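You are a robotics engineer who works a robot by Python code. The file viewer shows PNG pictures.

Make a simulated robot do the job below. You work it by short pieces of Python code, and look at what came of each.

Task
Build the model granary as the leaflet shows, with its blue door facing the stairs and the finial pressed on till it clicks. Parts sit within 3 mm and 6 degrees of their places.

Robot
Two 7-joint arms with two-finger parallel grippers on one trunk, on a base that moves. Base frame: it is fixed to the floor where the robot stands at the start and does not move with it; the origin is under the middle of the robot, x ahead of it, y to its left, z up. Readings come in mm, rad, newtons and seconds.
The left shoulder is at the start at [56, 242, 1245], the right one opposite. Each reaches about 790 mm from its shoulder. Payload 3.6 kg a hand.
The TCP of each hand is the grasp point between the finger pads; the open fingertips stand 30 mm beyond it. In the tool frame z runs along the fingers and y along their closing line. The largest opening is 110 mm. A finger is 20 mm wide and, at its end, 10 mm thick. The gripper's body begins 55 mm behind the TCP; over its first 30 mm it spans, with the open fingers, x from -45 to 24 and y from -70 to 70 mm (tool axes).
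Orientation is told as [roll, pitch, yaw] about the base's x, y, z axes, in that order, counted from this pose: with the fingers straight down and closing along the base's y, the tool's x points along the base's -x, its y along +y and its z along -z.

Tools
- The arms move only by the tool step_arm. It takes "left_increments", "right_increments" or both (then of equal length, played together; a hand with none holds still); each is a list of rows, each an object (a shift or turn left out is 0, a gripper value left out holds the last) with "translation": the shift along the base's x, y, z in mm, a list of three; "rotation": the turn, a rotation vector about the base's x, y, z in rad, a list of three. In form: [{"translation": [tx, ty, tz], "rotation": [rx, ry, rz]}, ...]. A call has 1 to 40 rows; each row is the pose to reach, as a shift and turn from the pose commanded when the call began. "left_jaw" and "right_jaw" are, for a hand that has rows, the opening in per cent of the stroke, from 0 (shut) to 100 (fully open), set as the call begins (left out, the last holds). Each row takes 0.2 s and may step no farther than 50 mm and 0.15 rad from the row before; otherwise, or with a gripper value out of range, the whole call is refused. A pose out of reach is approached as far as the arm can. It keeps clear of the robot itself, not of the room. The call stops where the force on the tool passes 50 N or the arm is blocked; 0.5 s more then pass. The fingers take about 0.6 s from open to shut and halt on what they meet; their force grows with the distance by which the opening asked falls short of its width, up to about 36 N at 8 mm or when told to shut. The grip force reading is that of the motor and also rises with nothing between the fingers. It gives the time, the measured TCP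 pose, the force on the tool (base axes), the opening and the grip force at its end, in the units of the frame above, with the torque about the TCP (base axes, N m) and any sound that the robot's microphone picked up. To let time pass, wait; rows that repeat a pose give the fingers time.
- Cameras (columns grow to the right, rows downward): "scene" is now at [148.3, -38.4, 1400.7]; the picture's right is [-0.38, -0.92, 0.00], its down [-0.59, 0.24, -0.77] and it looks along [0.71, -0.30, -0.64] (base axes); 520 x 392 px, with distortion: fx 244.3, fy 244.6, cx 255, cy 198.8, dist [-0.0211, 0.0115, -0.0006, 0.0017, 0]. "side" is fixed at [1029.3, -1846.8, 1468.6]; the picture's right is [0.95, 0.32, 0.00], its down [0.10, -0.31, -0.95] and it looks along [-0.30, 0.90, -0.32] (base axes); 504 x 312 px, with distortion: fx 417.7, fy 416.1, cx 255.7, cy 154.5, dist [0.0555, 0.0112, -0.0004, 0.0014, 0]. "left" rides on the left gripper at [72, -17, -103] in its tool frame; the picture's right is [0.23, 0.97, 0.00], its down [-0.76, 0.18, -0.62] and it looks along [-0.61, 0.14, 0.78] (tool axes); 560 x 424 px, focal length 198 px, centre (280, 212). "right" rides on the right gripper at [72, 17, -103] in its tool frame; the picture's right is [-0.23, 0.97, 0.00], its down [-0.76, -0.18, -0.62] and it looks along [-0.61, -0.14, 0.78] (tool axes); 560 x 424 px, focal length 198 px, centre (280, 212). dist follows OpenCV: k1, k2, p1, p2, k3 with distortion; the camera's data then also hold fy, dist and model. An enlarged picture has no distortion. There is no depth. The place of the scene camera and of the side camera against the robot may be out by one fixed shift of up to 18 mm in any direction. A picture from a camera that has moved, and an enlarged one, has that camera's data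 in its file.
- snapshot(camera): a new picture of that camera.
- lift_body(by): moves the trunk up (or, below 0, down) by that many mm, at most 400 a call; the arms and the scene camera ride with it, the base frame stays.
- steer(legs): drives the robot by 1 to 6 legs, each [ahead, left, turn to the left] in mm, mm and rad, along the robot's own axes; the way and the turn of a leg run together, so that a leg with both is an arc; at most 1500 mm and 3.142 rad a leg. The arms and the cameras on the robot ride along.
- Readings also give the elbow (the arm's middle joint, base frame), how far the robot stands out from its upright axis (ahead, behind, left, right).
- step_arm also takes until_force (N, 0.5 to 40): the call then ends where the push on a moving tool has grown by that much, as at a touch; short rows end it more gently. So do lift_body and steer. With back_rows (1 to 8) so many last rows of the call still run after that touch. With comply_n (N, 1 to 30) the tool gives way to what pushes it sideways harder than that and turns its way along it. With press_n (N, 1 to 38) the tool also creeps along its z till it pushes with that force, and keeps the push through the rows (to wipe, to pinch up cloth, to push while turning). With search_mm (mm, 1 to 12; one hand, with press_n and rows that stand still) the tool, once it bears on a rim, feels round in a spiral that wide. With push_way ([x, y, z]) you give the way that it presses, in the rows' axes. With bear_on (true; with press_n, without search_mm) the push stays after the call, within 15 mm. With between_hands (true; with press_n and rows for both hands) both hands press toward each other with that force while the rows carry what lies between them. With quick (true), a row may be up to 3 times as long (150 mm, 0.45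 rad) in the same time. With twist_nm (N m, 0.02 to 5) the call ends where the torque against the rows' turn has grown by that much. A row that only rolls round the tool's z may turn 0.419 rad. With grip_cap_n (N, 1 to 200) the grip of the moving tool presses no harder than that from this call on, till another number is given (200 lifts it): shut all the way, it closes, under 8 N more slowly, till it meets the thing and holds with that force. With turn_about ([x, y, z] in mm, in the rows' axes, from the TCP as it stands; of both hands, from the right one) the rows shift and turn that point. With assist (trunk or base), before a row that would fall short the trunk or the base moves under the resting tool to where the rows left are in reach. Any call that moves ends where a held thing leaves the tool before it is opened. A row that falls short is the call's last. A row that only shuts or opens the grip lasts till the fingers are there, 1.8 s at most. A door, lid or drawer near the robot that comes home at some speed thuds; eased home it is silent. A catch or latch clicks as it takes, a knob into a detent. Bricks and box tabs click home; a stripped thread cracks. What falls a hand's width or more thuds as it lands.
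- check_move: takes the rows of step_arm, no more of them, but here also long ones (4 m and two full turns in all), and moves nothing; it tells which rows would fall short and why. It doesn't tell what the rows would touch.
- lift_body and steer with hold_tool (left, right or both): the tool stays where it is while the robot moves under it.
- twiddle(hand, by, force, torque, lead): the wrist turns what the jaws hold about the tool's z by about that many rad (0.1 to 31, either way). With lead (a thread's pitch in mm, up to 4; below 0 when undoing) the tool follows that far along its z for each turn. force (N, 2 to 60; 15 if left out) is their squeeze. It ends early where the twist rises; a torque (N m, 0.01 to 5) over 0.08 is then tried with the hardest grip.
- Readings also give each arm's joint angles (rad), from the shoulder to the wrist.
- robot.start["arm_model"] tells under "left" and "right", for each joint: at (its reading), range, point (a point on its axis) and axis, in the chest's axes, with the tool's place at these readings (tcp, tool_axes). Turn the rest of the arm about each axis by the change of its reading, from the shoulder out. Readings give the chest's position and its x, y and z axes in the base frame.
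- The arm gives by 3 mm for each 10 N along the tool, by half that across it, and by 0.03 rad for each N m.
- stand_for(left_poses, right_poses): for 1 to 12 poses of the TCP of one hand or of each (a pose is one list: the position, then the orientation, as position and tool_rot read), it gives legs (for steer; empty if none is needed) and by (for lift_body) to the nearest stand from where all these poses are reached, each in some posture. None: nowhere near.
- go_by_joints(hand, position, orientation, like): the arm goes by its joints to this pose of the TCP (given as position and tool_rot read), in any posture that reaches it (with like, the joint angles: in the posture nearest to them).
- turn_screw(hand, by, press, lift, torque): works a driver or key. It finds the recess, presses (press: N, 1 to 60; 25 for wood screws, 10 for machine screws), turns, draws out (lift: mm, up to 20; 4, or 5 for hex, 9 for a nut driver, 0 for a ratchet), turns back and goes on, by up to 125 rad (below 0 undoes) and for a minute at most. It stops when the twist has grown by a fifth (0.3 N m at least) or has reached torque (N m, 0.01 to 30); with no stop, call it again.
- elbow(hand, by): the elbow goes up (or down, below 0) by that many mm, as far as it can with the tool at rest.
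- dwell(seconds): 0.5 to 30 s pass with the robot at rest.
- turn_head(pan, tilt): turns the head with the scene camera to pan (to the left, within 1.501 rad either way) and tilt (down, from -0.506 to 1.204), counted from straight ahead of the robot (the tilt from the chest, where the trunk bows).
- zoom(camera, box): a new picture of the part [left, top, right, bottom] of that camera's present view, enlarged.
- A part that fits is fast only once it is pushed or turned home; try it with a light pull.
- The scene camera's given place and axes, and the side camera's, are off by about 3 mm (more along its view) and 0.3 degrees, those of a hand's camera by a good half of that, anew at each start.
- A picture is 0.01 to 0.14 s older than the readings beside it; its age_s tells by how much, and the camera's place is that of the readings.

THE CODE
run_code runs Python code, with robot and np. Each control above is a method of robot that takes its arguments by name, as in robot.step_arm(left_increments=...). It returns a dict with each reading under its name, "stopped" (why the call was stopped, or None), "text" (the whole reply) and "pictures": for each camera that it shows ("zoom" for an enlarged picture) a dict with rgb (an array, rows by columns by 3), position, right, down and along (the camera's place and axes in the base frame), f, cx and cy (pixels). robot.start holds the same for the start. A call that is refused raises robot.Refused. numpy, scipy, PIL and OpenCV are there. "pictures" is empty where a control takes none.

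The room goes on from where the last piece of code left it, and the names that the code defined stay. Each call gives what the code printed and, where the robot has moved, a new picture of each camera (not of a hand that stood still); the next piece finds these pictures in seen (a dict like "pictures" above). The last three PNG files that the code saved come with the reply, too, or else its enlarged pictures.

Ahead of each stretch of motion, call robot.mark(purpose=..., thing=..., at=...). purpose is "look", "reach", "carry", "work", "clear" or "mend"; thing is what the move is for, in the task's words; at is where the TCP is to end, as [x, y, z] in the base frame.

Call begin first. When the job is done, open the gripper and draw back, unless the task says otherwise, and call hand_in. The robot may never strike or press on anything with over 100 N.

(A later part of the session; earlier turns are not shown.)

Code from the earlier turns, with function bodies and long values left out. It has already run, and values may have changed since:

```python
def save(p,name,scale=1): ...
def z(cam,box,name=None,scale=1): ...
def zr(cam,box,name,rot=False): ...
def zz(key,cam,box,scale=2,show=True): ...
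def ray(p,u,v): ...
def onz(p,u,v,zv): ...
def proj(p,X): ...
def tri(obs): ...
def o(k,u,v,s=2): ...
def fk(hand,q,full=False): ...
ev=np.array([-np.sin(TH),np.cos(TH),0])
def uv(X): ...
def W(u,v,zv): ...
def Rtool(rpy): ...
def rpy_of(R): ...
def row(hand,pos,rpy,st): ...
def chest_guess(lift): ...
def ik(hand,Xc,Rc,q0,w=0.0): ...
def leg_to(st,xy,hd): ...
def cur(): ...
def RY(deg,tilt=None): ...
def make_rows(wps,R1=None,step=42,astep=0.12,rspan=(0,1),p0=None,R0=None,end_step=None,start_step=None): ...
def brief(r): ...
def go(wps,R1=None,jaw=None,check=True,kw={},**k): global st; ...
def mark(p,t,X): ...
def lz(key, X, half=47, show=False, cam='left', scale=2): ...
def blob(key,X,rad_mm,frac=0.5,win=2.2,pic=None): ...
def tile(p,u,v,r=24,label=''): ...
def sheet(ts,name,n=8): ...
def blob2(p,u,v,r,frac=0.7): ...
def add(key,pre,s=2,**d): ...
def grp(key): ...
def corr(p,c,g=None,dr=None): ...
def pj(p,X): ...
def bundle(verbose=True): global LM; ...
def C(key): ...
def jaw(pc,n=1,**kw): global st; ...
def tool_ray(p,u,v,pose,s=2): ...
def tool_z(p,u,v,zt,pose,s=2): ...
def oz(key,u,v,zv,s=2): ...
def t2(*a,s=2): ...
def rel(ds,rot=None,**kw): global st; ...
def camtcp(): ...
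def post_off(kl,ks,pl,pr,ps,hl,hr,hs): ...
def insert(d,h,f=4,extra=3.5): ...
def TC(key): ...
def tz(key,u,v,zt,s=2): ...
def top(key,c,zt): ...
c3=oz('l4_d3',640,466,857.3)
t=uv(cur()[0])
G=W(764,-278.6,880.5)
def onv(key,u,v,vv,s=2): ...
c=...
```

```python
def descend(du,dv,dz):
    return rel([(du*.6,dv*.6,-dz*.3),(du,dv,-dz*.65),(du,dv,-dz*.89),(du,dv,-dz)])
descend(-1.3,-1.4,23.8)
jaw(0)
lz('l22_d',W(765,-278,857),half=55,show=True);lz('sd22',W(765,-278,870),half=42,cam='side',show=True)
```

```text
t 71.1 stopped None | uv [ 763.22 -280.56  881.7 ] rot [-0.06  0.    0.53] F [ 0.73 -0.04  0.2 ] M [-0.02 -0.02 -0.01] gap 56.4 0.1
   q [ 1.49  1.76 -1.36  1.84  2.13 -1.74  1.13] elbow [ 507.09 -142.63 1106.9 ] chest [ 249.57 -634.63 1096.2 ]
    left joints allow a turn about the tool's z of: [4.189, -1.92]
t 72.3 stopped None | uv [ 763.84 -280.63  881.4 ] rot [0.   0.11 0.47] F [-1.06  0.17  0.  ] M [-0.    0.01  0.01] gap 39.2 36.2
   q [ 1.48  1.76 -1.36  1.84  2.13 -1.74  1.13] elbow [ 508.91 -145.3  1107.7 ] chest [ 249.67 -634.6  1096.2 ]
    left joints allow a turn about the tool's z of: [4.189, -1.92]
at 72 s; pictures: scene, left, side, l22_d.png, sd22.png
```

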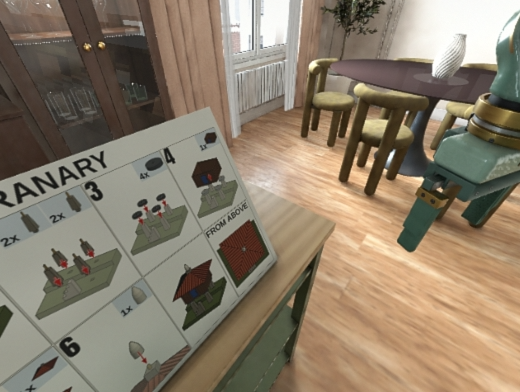

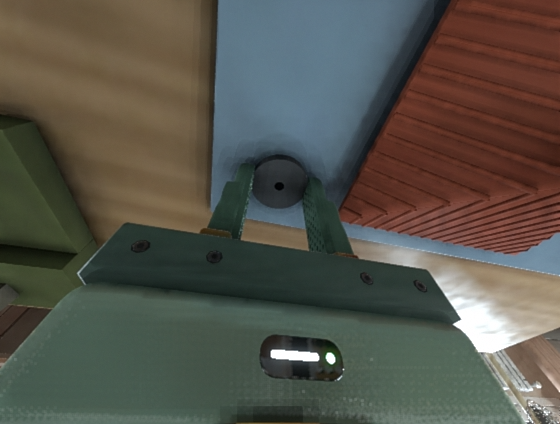

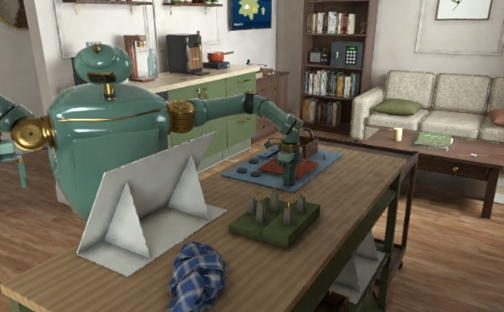

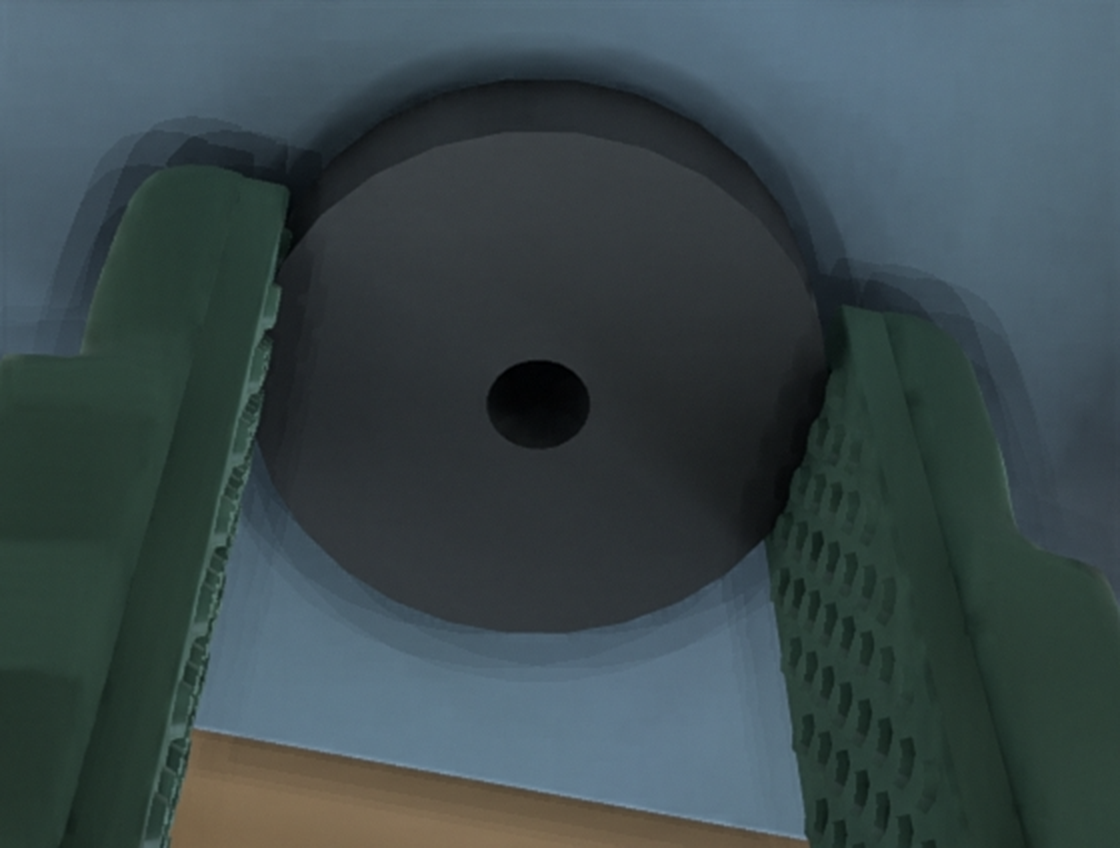

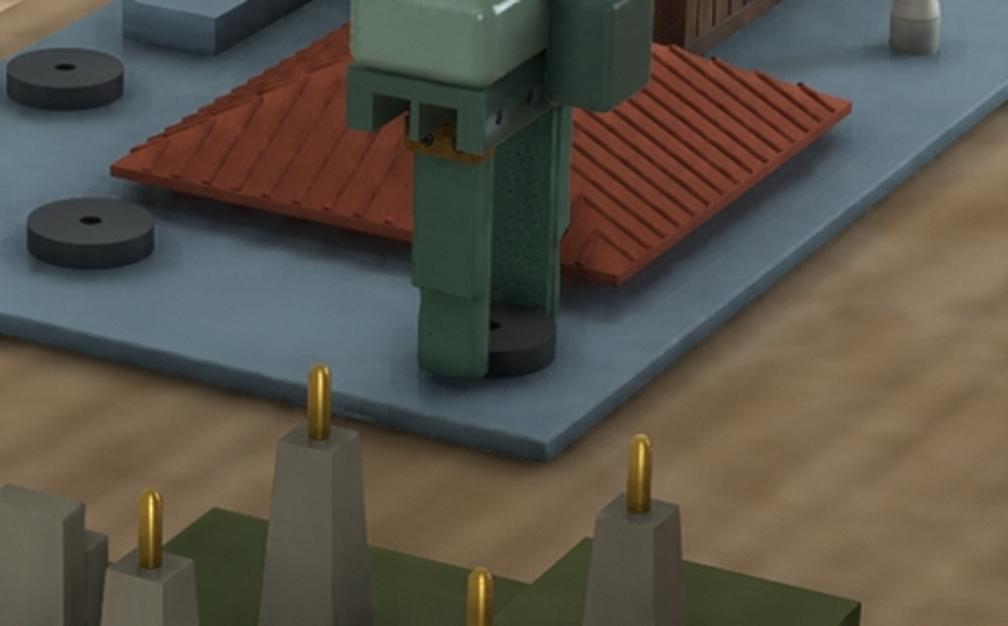

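```python
def disc_in_hand(key,hole,edges,zs=np.arange(19,60,0.1)):
    best=min(zs,key=lambda zt:abs(np.mean([np.linalg.norm(tz(key,*a,zt)-tz(key,*hole,zt)) for a in edges])-20.97))
    return tz(key,*hole,best)
DH=disc_in_hand('l22_d',(538,404),[(538,131),(538,633),(826,380)]);print(DH,tz('l22_d',538,404,23.5))
PEG=dict(NR=(835.0,-608.1),NL=(833.3,-518.1),FR=(924.6,-606.6),FL=(924.0,-516.7))
t=uv(cur()[0]);H=np.array(PEG['FR'])+[DH[0],-DH[1]]
mark('carry','disc',W(*H,958))
go([W(t[0],t[1],905),W(t[0]+10,t[1]-20,960),W(820,-410,1005),W(895,-560,1012),W(H[0]-1,H[1]+2,1002),W(*H,992)],RY(0.5),end_step=4,start_step=10)
print(H,camtcp())
lz('l23',W(925,-607,925),half=55,show=True);lz('sd23',W(925,-607,940),half=42,cam='side',show=True)
```

```text
[-1.86 -0.17 22.5 ] [-2.45 -0.04 23.5 ]
14 rows
t 75.5 stopped None | uv [ 923.69 -607.07  991.9 ] rot [0.   0.   0.53] F [-0.35  0.64 -0.8 ] M [ 0.   -0.01 -0.01] gap 39.2 35.3
   q [ 1.83  0.55 -1.18  0.81  2.19 -2.38  1.63] elbow [ 697.62 -445.77 1104.1 ] chest [ 249.7  -633.37 1096.1 ]
    left joints allow a turn about the tool's z of: [4.887, -1.571]
[ 922.74 -606.43] [ 921.24 -606.39  991.4 ]
at 76 s; pictures: scene, left, side, l23.png, sd23.png
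```

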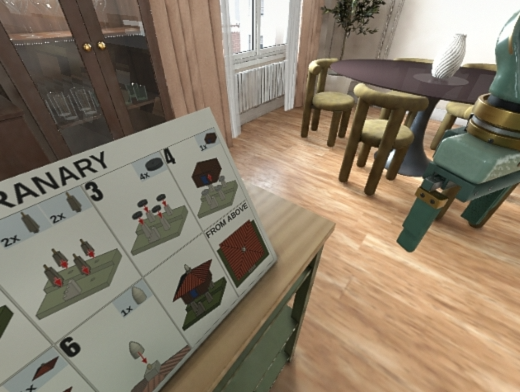

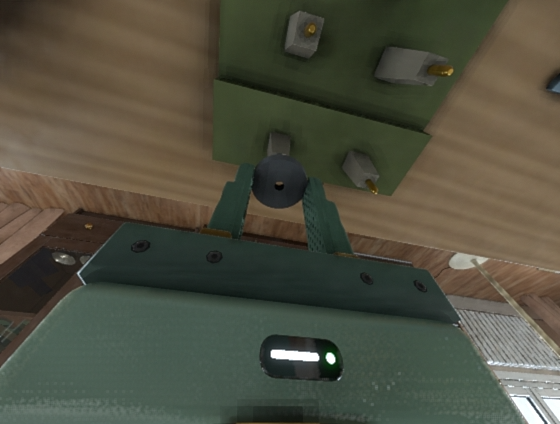

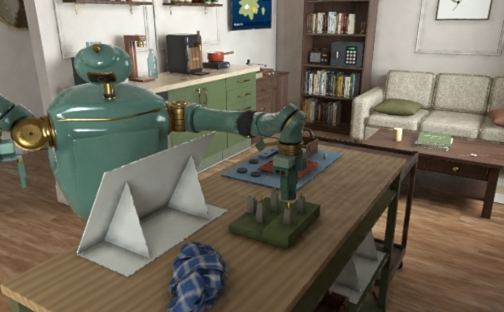

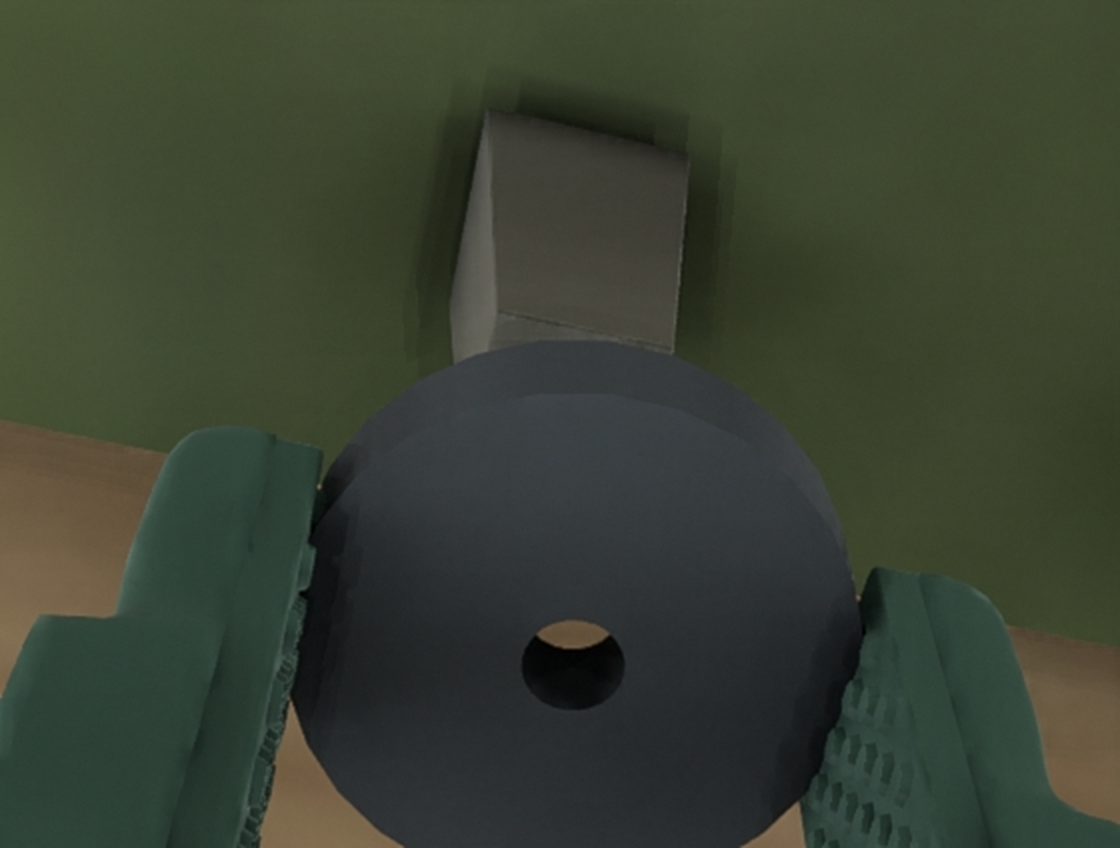

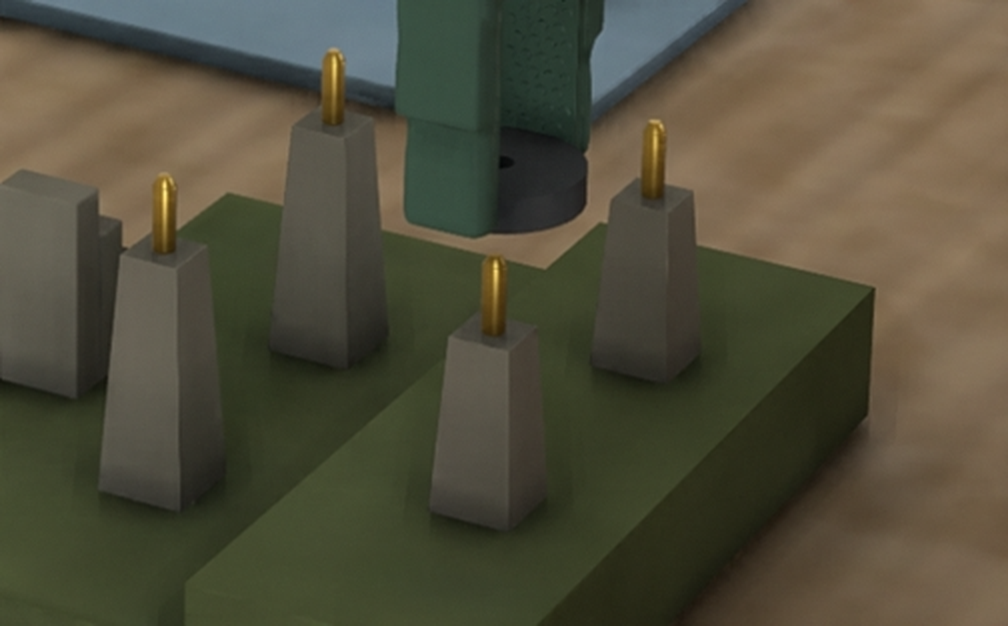

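```python
def disc_off(kl,ks,tnr,tnl,s_tnr,hole,s_hole,s_tip):
    a,e1=t2((kl,*tnr),(ks,*s_tnr));b,e2=t2((kl,*hole),(ks,*s_hole))
    p1,p2=oz(kl,*tnr,a[2]),oz(kl,*tnl,a[2]);w=np.linalg.norm(p2-p1);pc=(p1+p2)/2+[7.9,0,0]
    d=oz(kl,*hole,b[2])-pc
    side=onv(ks,*s_hole,pc[1]+d[1])[0]-onv(ks,*s_tip,pc[1])[0]
    print('post',pc,e1,'w',round(w,2),'hole',b,e2,'offset',d,'u by side',round(side,2));d[0]=(d[0]+side)/2;return d
d=disc_off('l23','sd23',(498,310),(673,349),(449,337),(573,665),(499,162),(494,257))
def lower(d,h,f=3,extra=3.5,first=6,stp=4.5):
    c=-np.array(d[:2]);zs_=[first*.45,first]+list(np.linspace(first+stp,h+extra,max(2,int(np.ceil((h+extra-first)/stp)))))
    return rel([(c[0]*k,c[1]*k,-zv) for zv,k in zip(zs_,[0.7]+[1]*40)],until_force=f)
if np.hypot(*d[:2])<3:
    lower(d,d[2]-9);lz('sd24',W(925,-607,940),half=42,cam='side',show=True);lz('l24',W(925,-607,930),half=55,show=True)
```

```text
post [ 923.37 -606.66  925.35] [0.8, 0.8] w 15.7 hole [ 923.82 -605.52  969.13] [0.87, 0.87] offset [-0.38  0.59 43.78] u by side 0.24
t 78.2 stopped stopped in row 10 (left hand): the force on the tool changed by as much as was asked; the commanded pose now lies on the row's line, as far along as the tool got | uv [ 923.24 -606.45  959.  ] rot [0.   0.   0.53] F [ 0.75 -1.06  0.1 ] M [ 0.02 -0.03 -0.02] gap 39.2 36.0
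   q [ 1.76  0.57 -1.17  0.86  2.12 -2.29  1.59] elbow [ 697.5  -438.32 1084.  ] chest [ 249.51 -633.41 1096.  ]
    left joints allow a turn about the tool's z of: [4.887, -1.571] | stopped in row 10 (left hand): the force on the tool changed by as much as was asked; the commanded pose now lies on the row's line, as far along as the tool got
at 78 s; pictures: scene, left, side, sd24.png, l24.png
```

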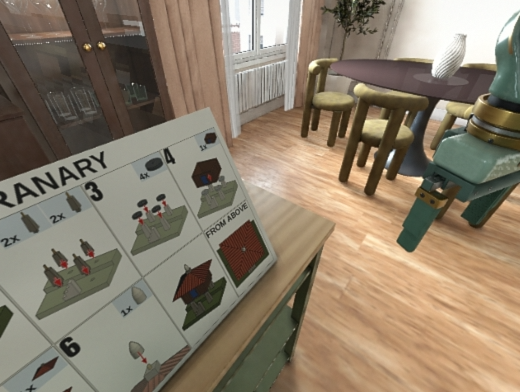

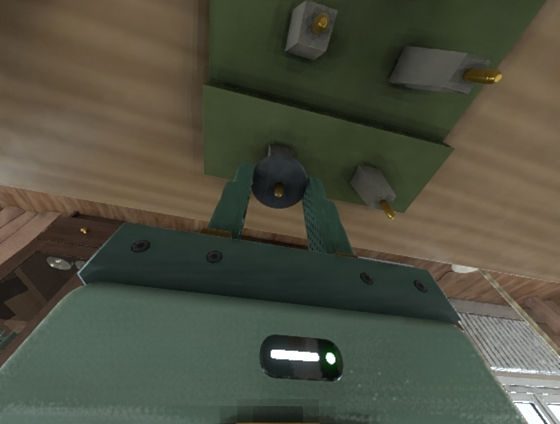

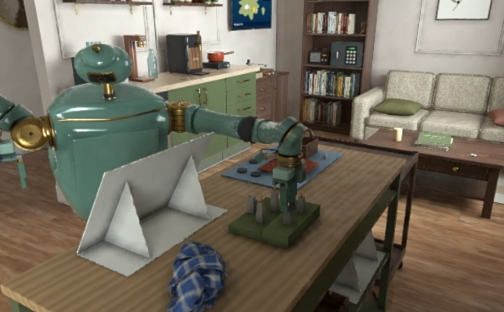

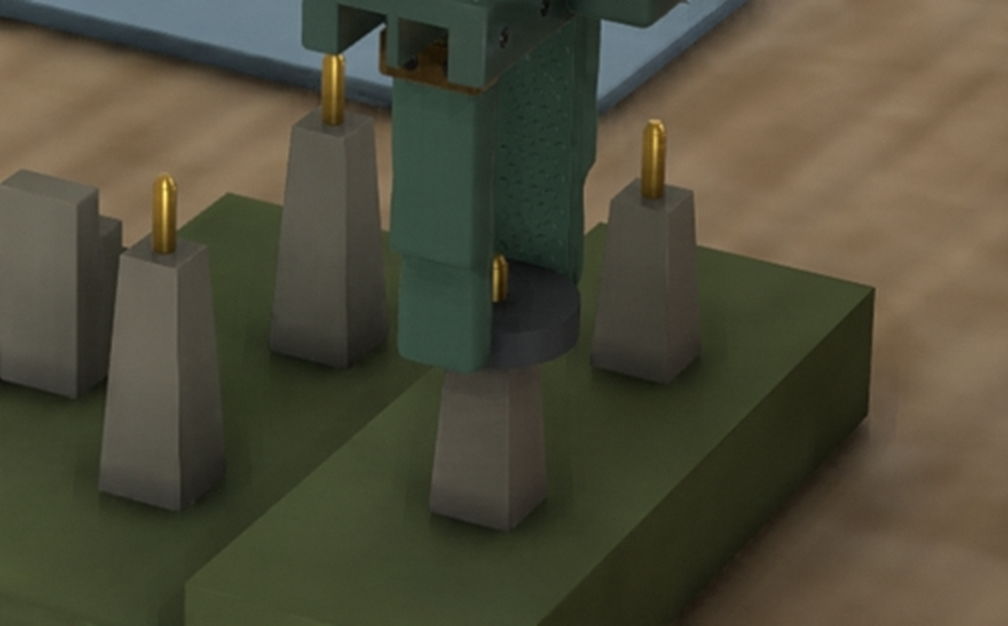

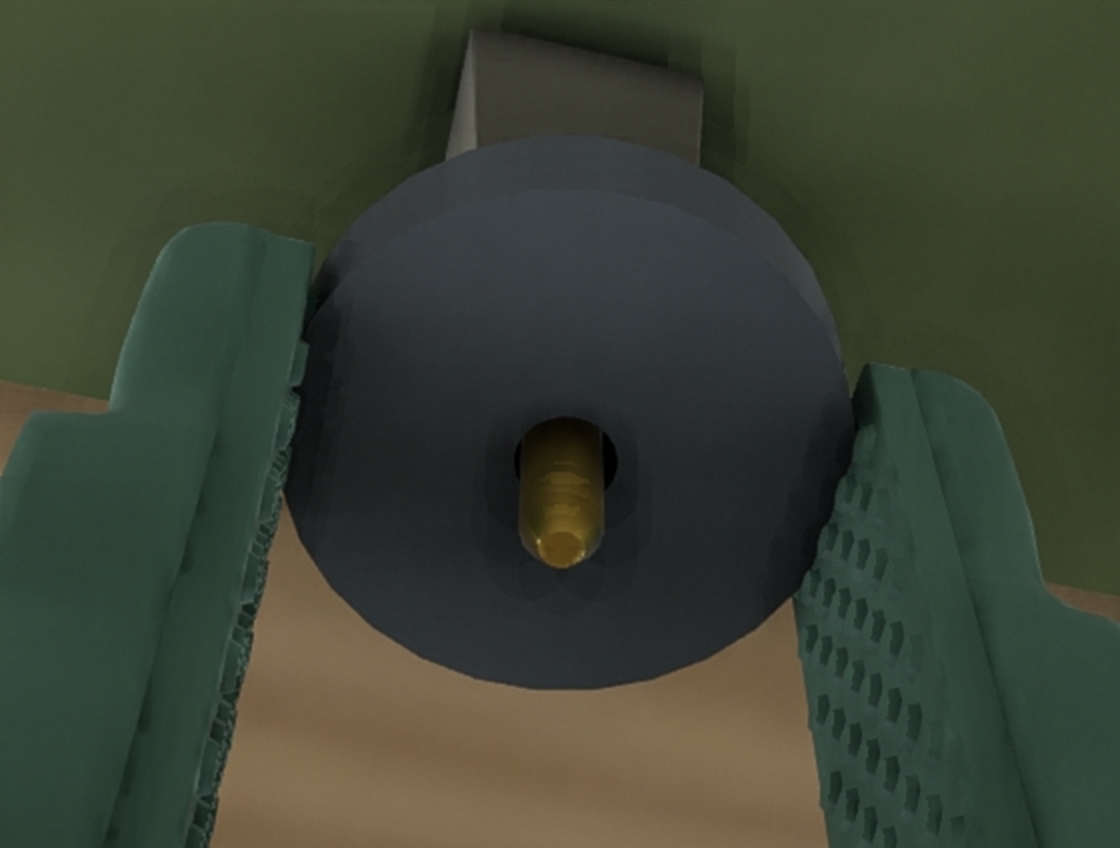

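```python
t=uv(cur()[0])
mark('clear','disc',W(t[0],t[1],990))
jaw(51)
YW=58;Rg=RY(YW);off=Rg@np.array([-2.6,0.1,0]);g=np.array([612.7,-267.4])-uv(off)[:2];print(g)
mark('reach','second disc',W(*g,880.5))
go([W(t[0],t[1],980),W(t[0]-6,t[1]+8,997),W(830,-490,1003),W(700,-345,985),W(g[0]+6,g[1]-5,935),W(*g,905)],Rg,rspan=(0.15,0.85),end_step=5,start_step=12)
lz('l25_d',W(612.7,-267.4,857),half=55,show=True)
```

```text
t 79.1 stopped None | uv [ 922.8  -606.75  958.5 ] rot [0.   0.   0.64] F [-0.05  0.71  0.3 ] M [0.02 0.   0.03] gap 56.2 0.1
   q [ 1.76  0.58 -1.17  0.86  2.12 -2.29  1.59] elbow [ 697.5  -438.32 1084.  ] chest [ 249.63 -633.49 1096.1 ]
    left joints allow a turn about the tool's z of: [4.887, -1.571]
[ 611.41 -269.66]
16 rows
t 82.6 stopped None | uv [ 610.41 -270.49  901.  ] rot [ 0.11 -0.17 57.94] F [0.09 0.53 0.3 ] M [-0.01  0.03 -0.02] gap 56.2 0.0
   q [ 1.95  2.23 -1.63  2.38  2.23 -2.05  2.35] elbow [ 366.4  -121.58 1066.1 ] chest [ 249.49 -633.31 1095.9 ]
    left joints allow a turn about the tool's z of: [5.934, -0.873]
at 83 s; pictures: scene, left, side, l25_d.png
```

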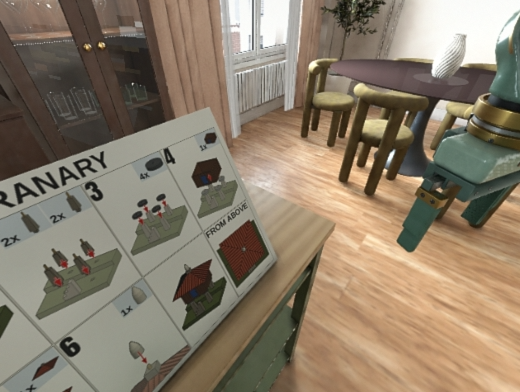

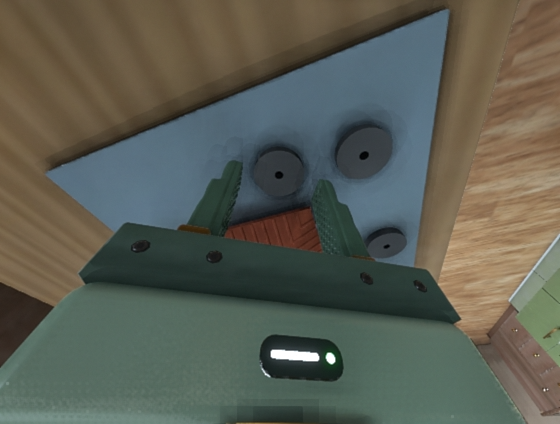

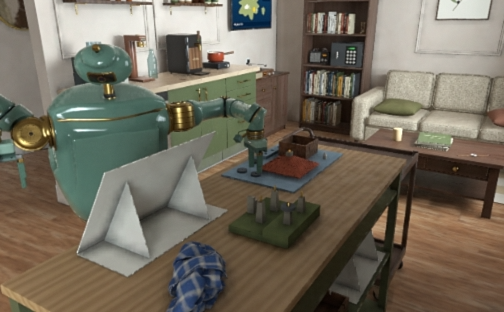

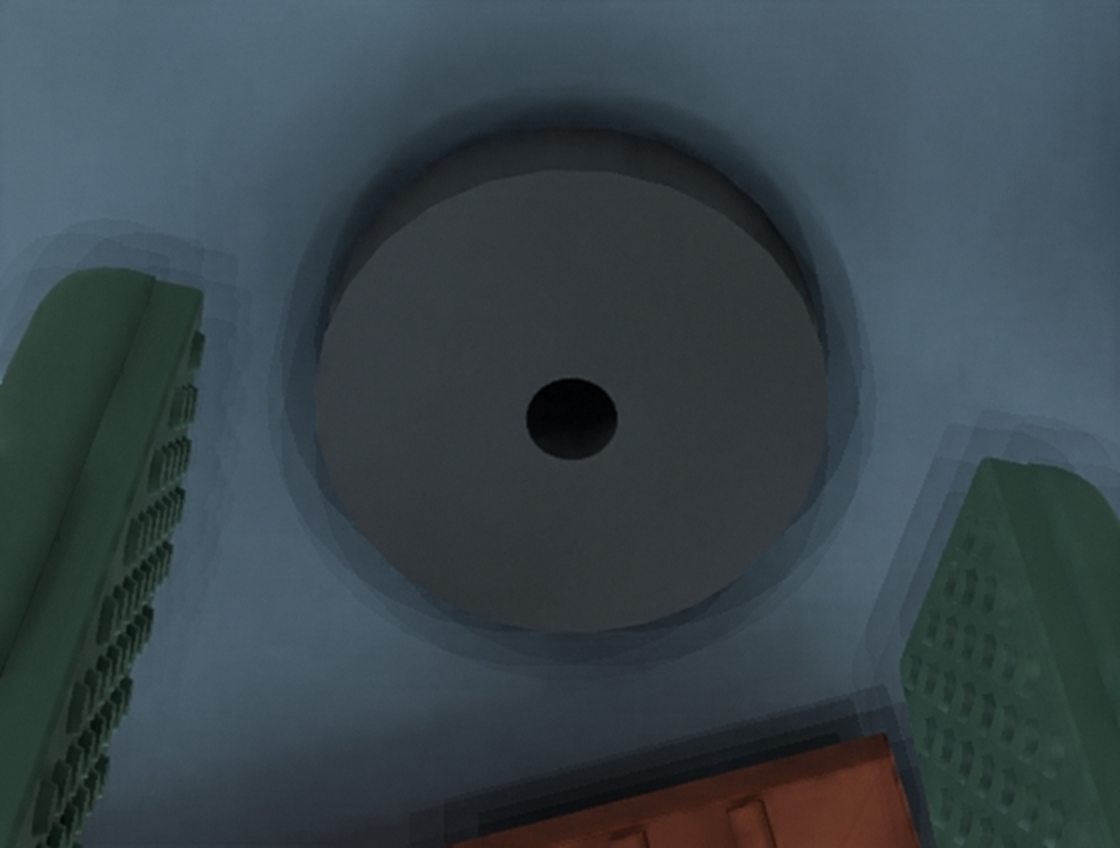

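```python
D=disc_in_hand('l25_d',(572,418),[(315,400),(829,400),(572,632),(572,169)]);print(D,camtcp(),tz('l25_d',886,735,D[2]-3.5))
dw=uv(cur()[1]@np.array([D[0]+2.4,D[1]-0.1,0]));h=D[2]-22.8;print(dw,h)
assert 18<h<27
descend(dw[0],dw[1],h)
jaw(0)
lz('l26_d',W(612.7,-267.4,857),half=55,show=True)
```

```text
[-4.01  0.15 44.  ] [ 609.5  -271.53  901.05] [-26.69  34.27  40.5 ]
[0.81 1.4  0.  ] 21.200000000000355
t 83.7 stopped None | uv [ 612.13 -268.99  881.  ] rot [ 0.11 -0.17 57.99] F [ 0.2   0.04 -0.2 ] M [-0.01 -0.01  0.01] gap 56.2 0.1
   q [ 2.    2.24 -1.74  2.37  2.14 -2.01  2.32] elbow [ 362.59 -120.58 1054.4 ] chest [ 249.27 -633.26 1096.2 ]
    left joints allow a turn about the tool's z of: [5.76, -0.873]
t 84.3 stopped None | uv [ 611.81 -268.95  881.3 ] rot [ 0.11 -0.17 57.99] F [ 0.14 -1.1   0.4 ] M [-0.01 -0.01 -0.02] gap 40.2 36.3
   q [ 1.99  2.24 -1.73  2.37  2.14 -2.01  2.32] elbow [ 362.59 -120.58 1054.4 ] chest [ 249.27 -633.26 1096.3 ]
    left joints allow a turn about the tool's z of: [5.76, -0.873]
at 84 s; pictures: scene, left, side, l26_d.png
```

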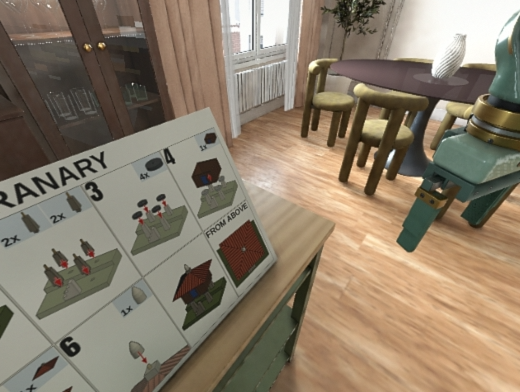

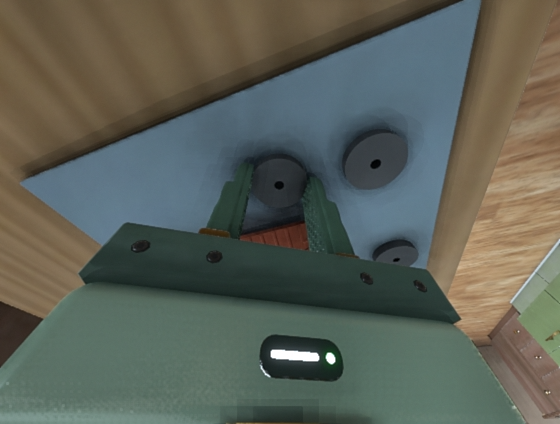

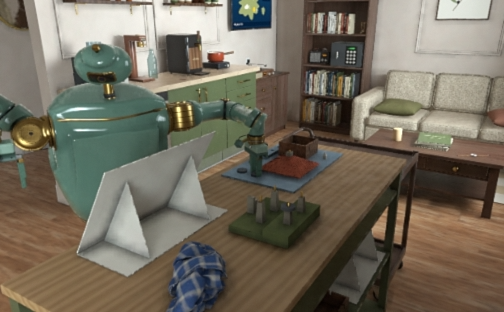

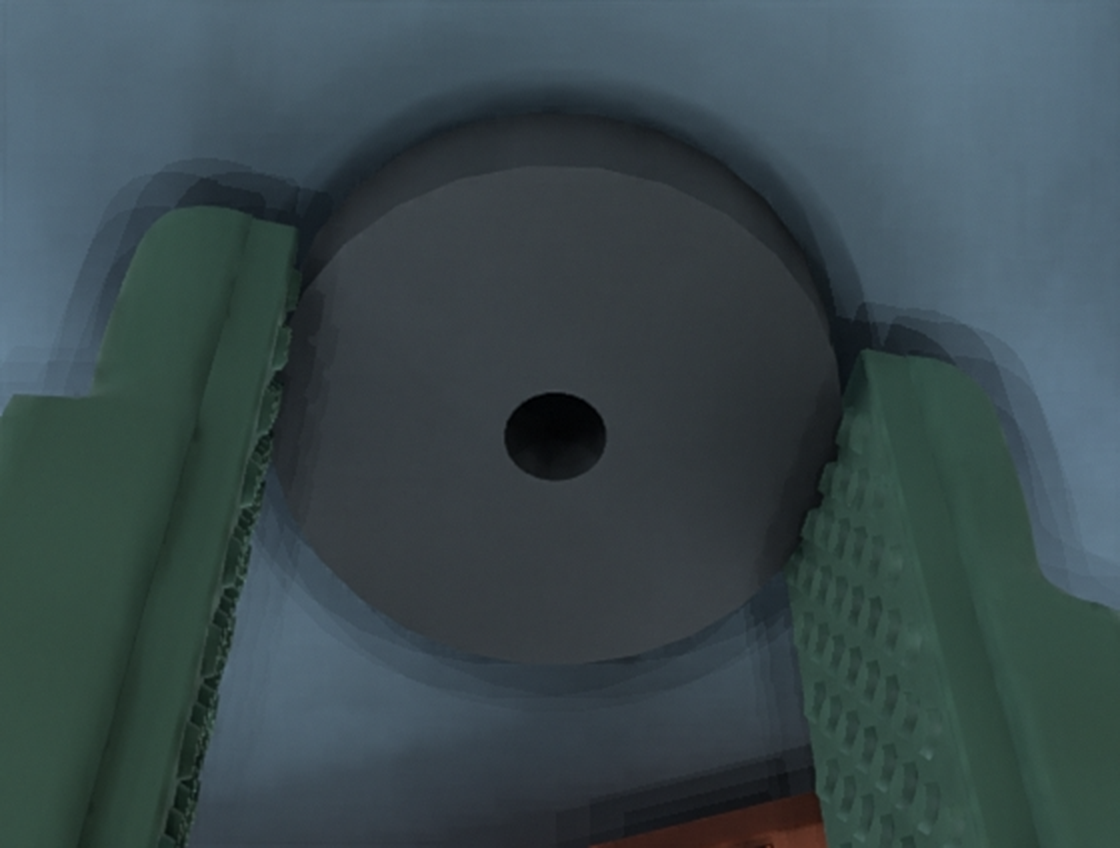

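```python
DH=disc_in_hand('l26_d',(555,436),[(555,165),(555,663),(839,410)]);print(DH)
t=uv(cur()[0]);H=np.array(PEG['FL'])+[DH[0],-DH[1]]
mark('carry','second disc',W(*H,958))
go([W(t[0],t[1],903),W(t[0]+20,t[1]-18,950),W(740,-375,998),W(870,-475,1010),W(H[0]-2,H[1]+2,1003),W(*H,993)],RY(0.5),rspan=(0.08,0.85),end_step=4,start_step=10)
print(H,camtcp())
lz('l27',W(924,-517,925),half=55,show=True);lz('sd27',W(924,-517,940),half=42,cam='side',show=True)
```

```text
[-2.2  -0.11 24.6 ]
15 rows
t 87.7 stopped None | uv [ 921.5  -515.88  994.7 ] rot [0.   0.29 0.58] F [ 0.26 -0.25  0.2 ] M [ 0.01  0.03 -0.03] gap 40.0 36.3
   q [ 1.79  0.8  -1.15  1.    2.28 -2.45  1.63] elbow [ 688.43 -369.66 1095.8 ] chest [ 250.6  -635.11 1094.  ]
    left joints allow a turn about the tool's z of: [4.887, -1.571]
[ 921.8  -516.59] [ 921.32 -515.74  993.64]
at 88 s; pictures: scene, left, side, l27.png, sd27.png
```

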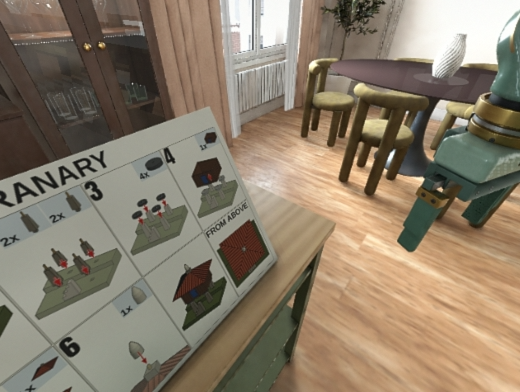

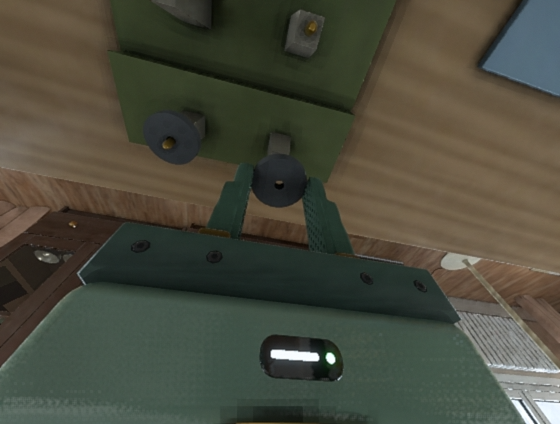

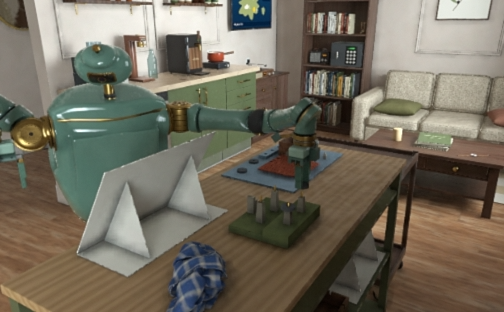

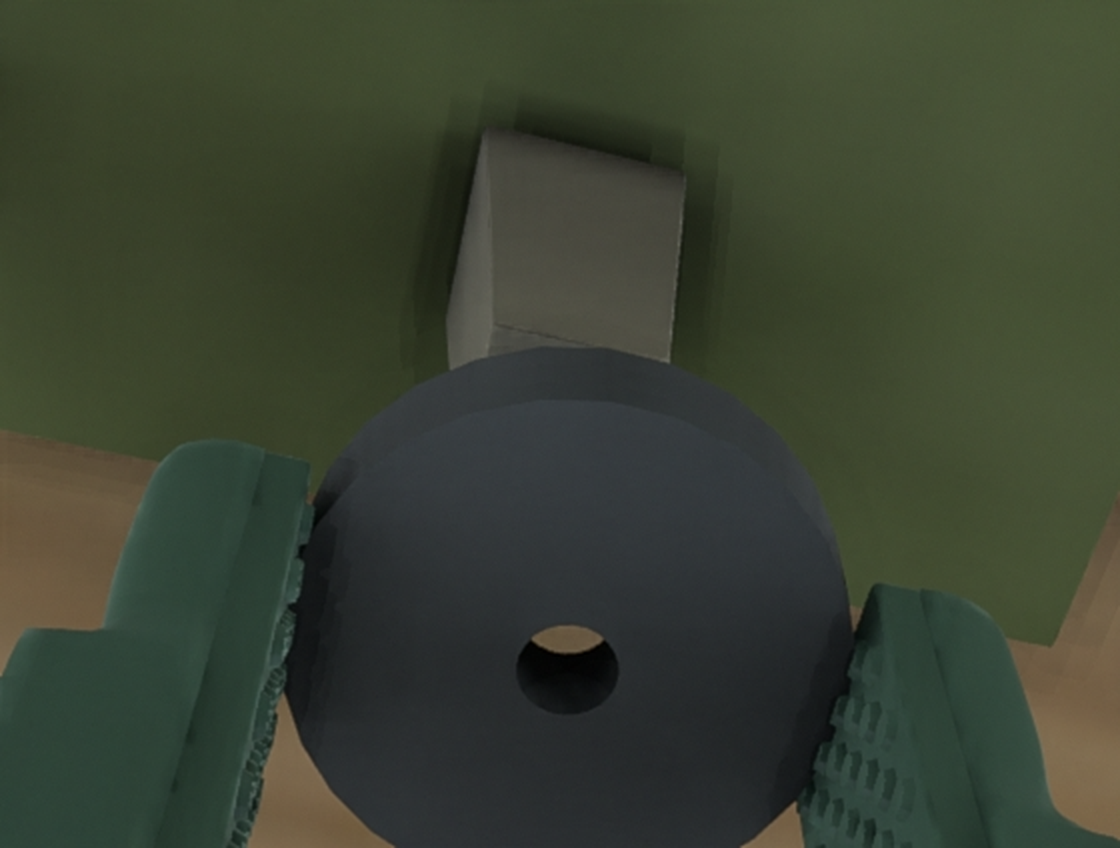

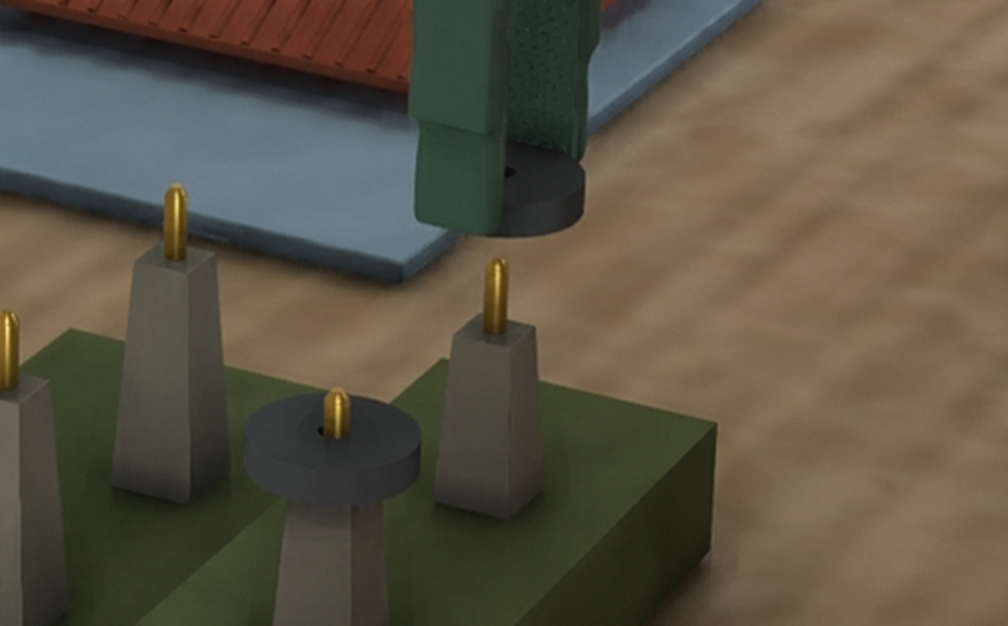

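```python
d=disc_off('l27','sd27',(494,323),(669,362),(453,332),(567,669),(502,173),(497,258))
if np.hypot(*d[:2])<3:
    lower(d,d[2]-9);lz('sd28',W(924,-517,940),half=42,cam='side',show=True)
```

```text
post [ 923.11 -516.8   926.68] [0.58, 0.58] w 15.76 hole [ 923.81 -515.77  968.75] [0.41, 0.41] offset [ 0.29  0.78 42.08] u by side 0.03
t 90.4 stopped stopped in row 9 (left hand): the force on the tool changed by as much as was asked; the commanded pose now lies on the row's line, as far along as the tool got | uv [ 922.3  -516.73  960.  ] rot [0.06 0.23 0.81] F [-0.5  0.4  0.7] M [ 0.06  0.02 -0.02] gap 40.0 36.0
   q [ 1.71  0.81 -1.12  1.04  2.19 -2.35  1.57] elbow [ 688.82 -361.28 1078.1 ] chest [ 250.41 -635.16 1094.  ]
    left joints allow a turn about the tool's z of: [4.887, -1.571] | stopped in row 9 (left hand): the force on the tool changed by as much as was asked; the commanded pose now lies on the row's line, as far along as the tool got
at 90 s; pictures: scene, left, side, sd28.png
```

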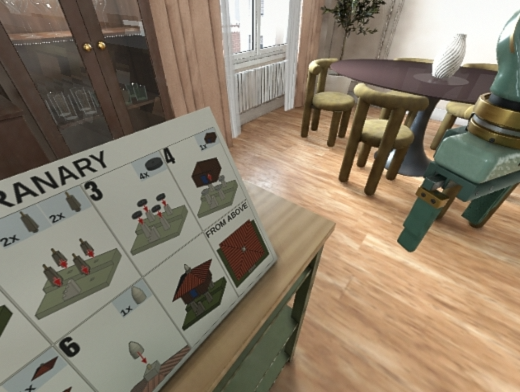

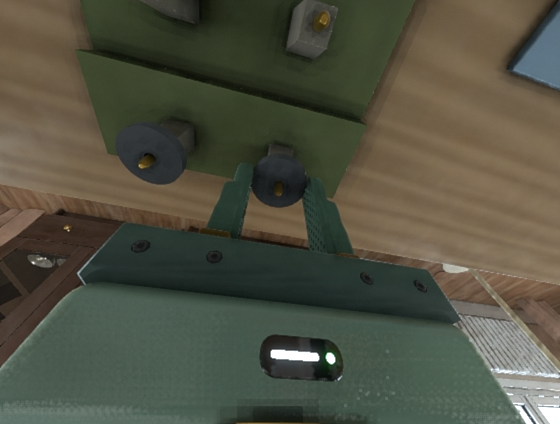

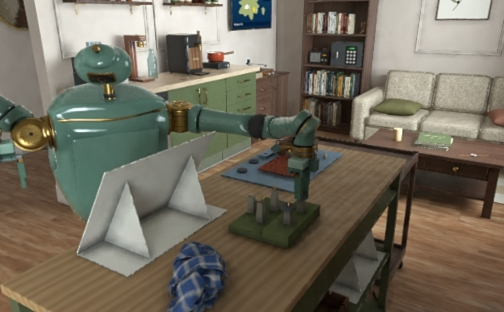

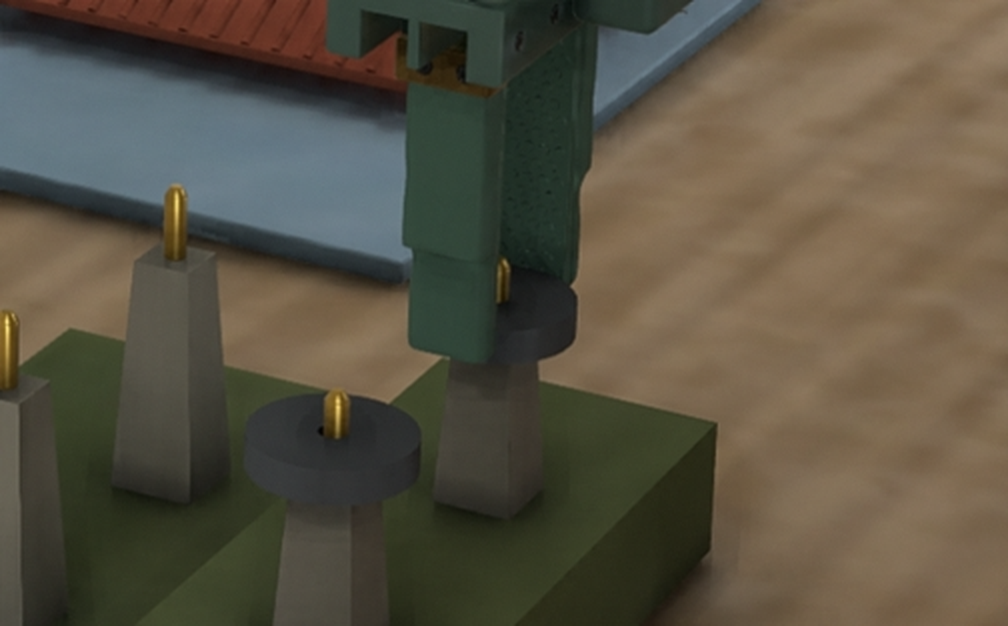

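```python
t=uv(cur()[0])
mark('clear','second disc',W(740,-370,995))
jaw(51)
go([W(t[0],t[1],982),W(t[0]-8,t[1]+6,998),W(830,-445,1002),W(740,-370,995)],RY(20),rspan=(0.25,1),end_step=10,start_step=12)
mark('reach','third disc',W(740,-370,995))
st=robot.lift_body(by=100,hold_tool='left');brief(st)
for nm,(u,v),yw in [('d1',(528,-145),0),('d1',(528,-145),30),('d2',(544.5,-262),0),('d2',(544.5,-262),20)]:
    rows=make_rows([W(u+60,v-30,975),W(u,v,930),W(u,v,881)],RY(yw),rspan=(0.,0.85));print(nm,yw,len(rows),robot.check_move(left_increments=rows)['text'][:200])
```

```text
t 91.5 stopped None | uv [ 921.91 -516.81  959.5 ] rot [0.06 0.23 0.81] F [0.1  0.02 0.6 ] M [0.01 0.01 0.  ] gap 56.1 0.1
   q [ 1.71  0.81 -1.12  1.05  2.2  -2.35  1.58] elbow [ 689.3  -361.58 1076.  ] chest [ 250.63 -635.21 1094.  ]
    left joints allow a turn about the tool's z of: [4.887, -1.571]
9 rows
t 93.7 stopped None | uv [ 737.74 -367.54  995.  ] rot [-0.23 -0.46 19.49] F [ 0.61  0.03 -0.1 ] M [-0.   -0.03  0.03] gap 56.1 0.0
   q [ 1.85  1.61 -1.29  2.01  2.58 -2.35  2.14] elbow [ 546.97 -164.51 1101.  ] chest [ 250.48 -635.04 1094.  ]
    left joints allow a turn about the tool's z of: [5.061, -0.873]
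t 95.8 stopped None | uv [ 737.08 -366.86  993.  ] rot [ 0.06 -0.06 19.83] F [-0.05 -0.22  0.5 ] M [-0.03 -0.01  0.04] gap 56.1 0.0
   q [ 1.61  1.54 -1.5   1.94  2.16 -1.88  1.84] elbow [ 534.36 -157.99 1188.6 ] chest [ 216.85 -617.3  1193.6 ]
d1 0 11 every row is in reach
d1 30 11 every row is in reach
d2 0 9 every row is in reach
d2 20 9 every row is in reach
at 96 s; pictures: scene, right, left, side
```

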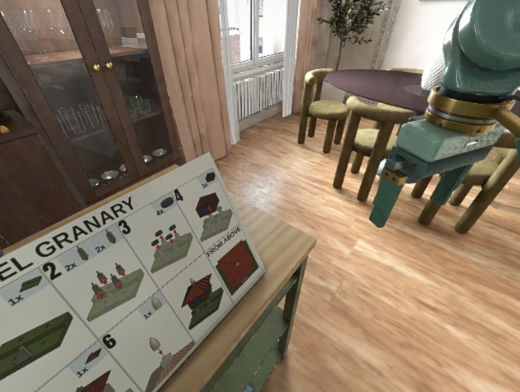

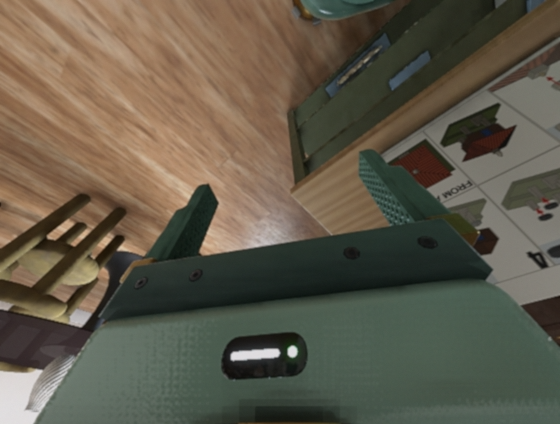

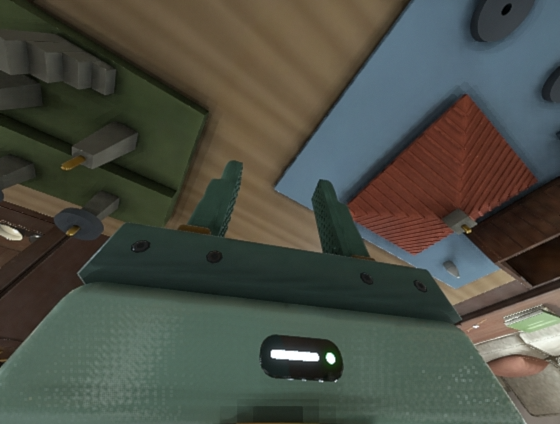

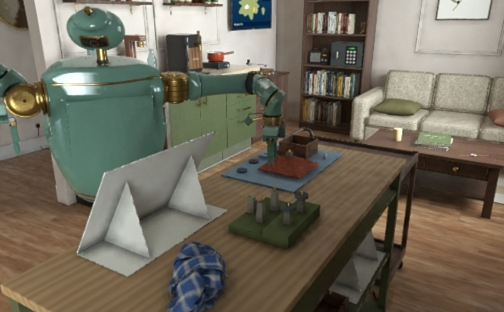

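```python
lz('l29_r',W(690,-132,925),half=47);lz('l29_f',W(768,56,865),half=47)
g=np.array([544.5-2.4,-262.2])
mark('reach','third disc',W(*g,881))
go([W(620,-305,972),W(g[0]+8,g[1]-4,932),W(*g,905)],RY(8),rspan=(0.,0.85),end_step=5,start_step=14)
lz('l30_d',W(544.5,-262,857),half=55,show=True)
```

```text
9 rows
t 98.0 stopped None | uv [ 541.98 -262.11  906.4 ] rot [-0.23  0.    8.09] F [ 0.   0.  -0.2] M [ 0.    0.   -0.01] gap 56.1 0.0
   q [ 1.68  2.27 -1.97  2.44  1.7  -1.52  1.3 ] elbow [ 315.08 -103.56 1186.8 ] chest [ 217.15 -616.82 1196.  ]
    left joints allow a turn about the tool's z of: [4.363, -1.745]
at 98 s; pictures: scene, left, side, l30_d.png
```

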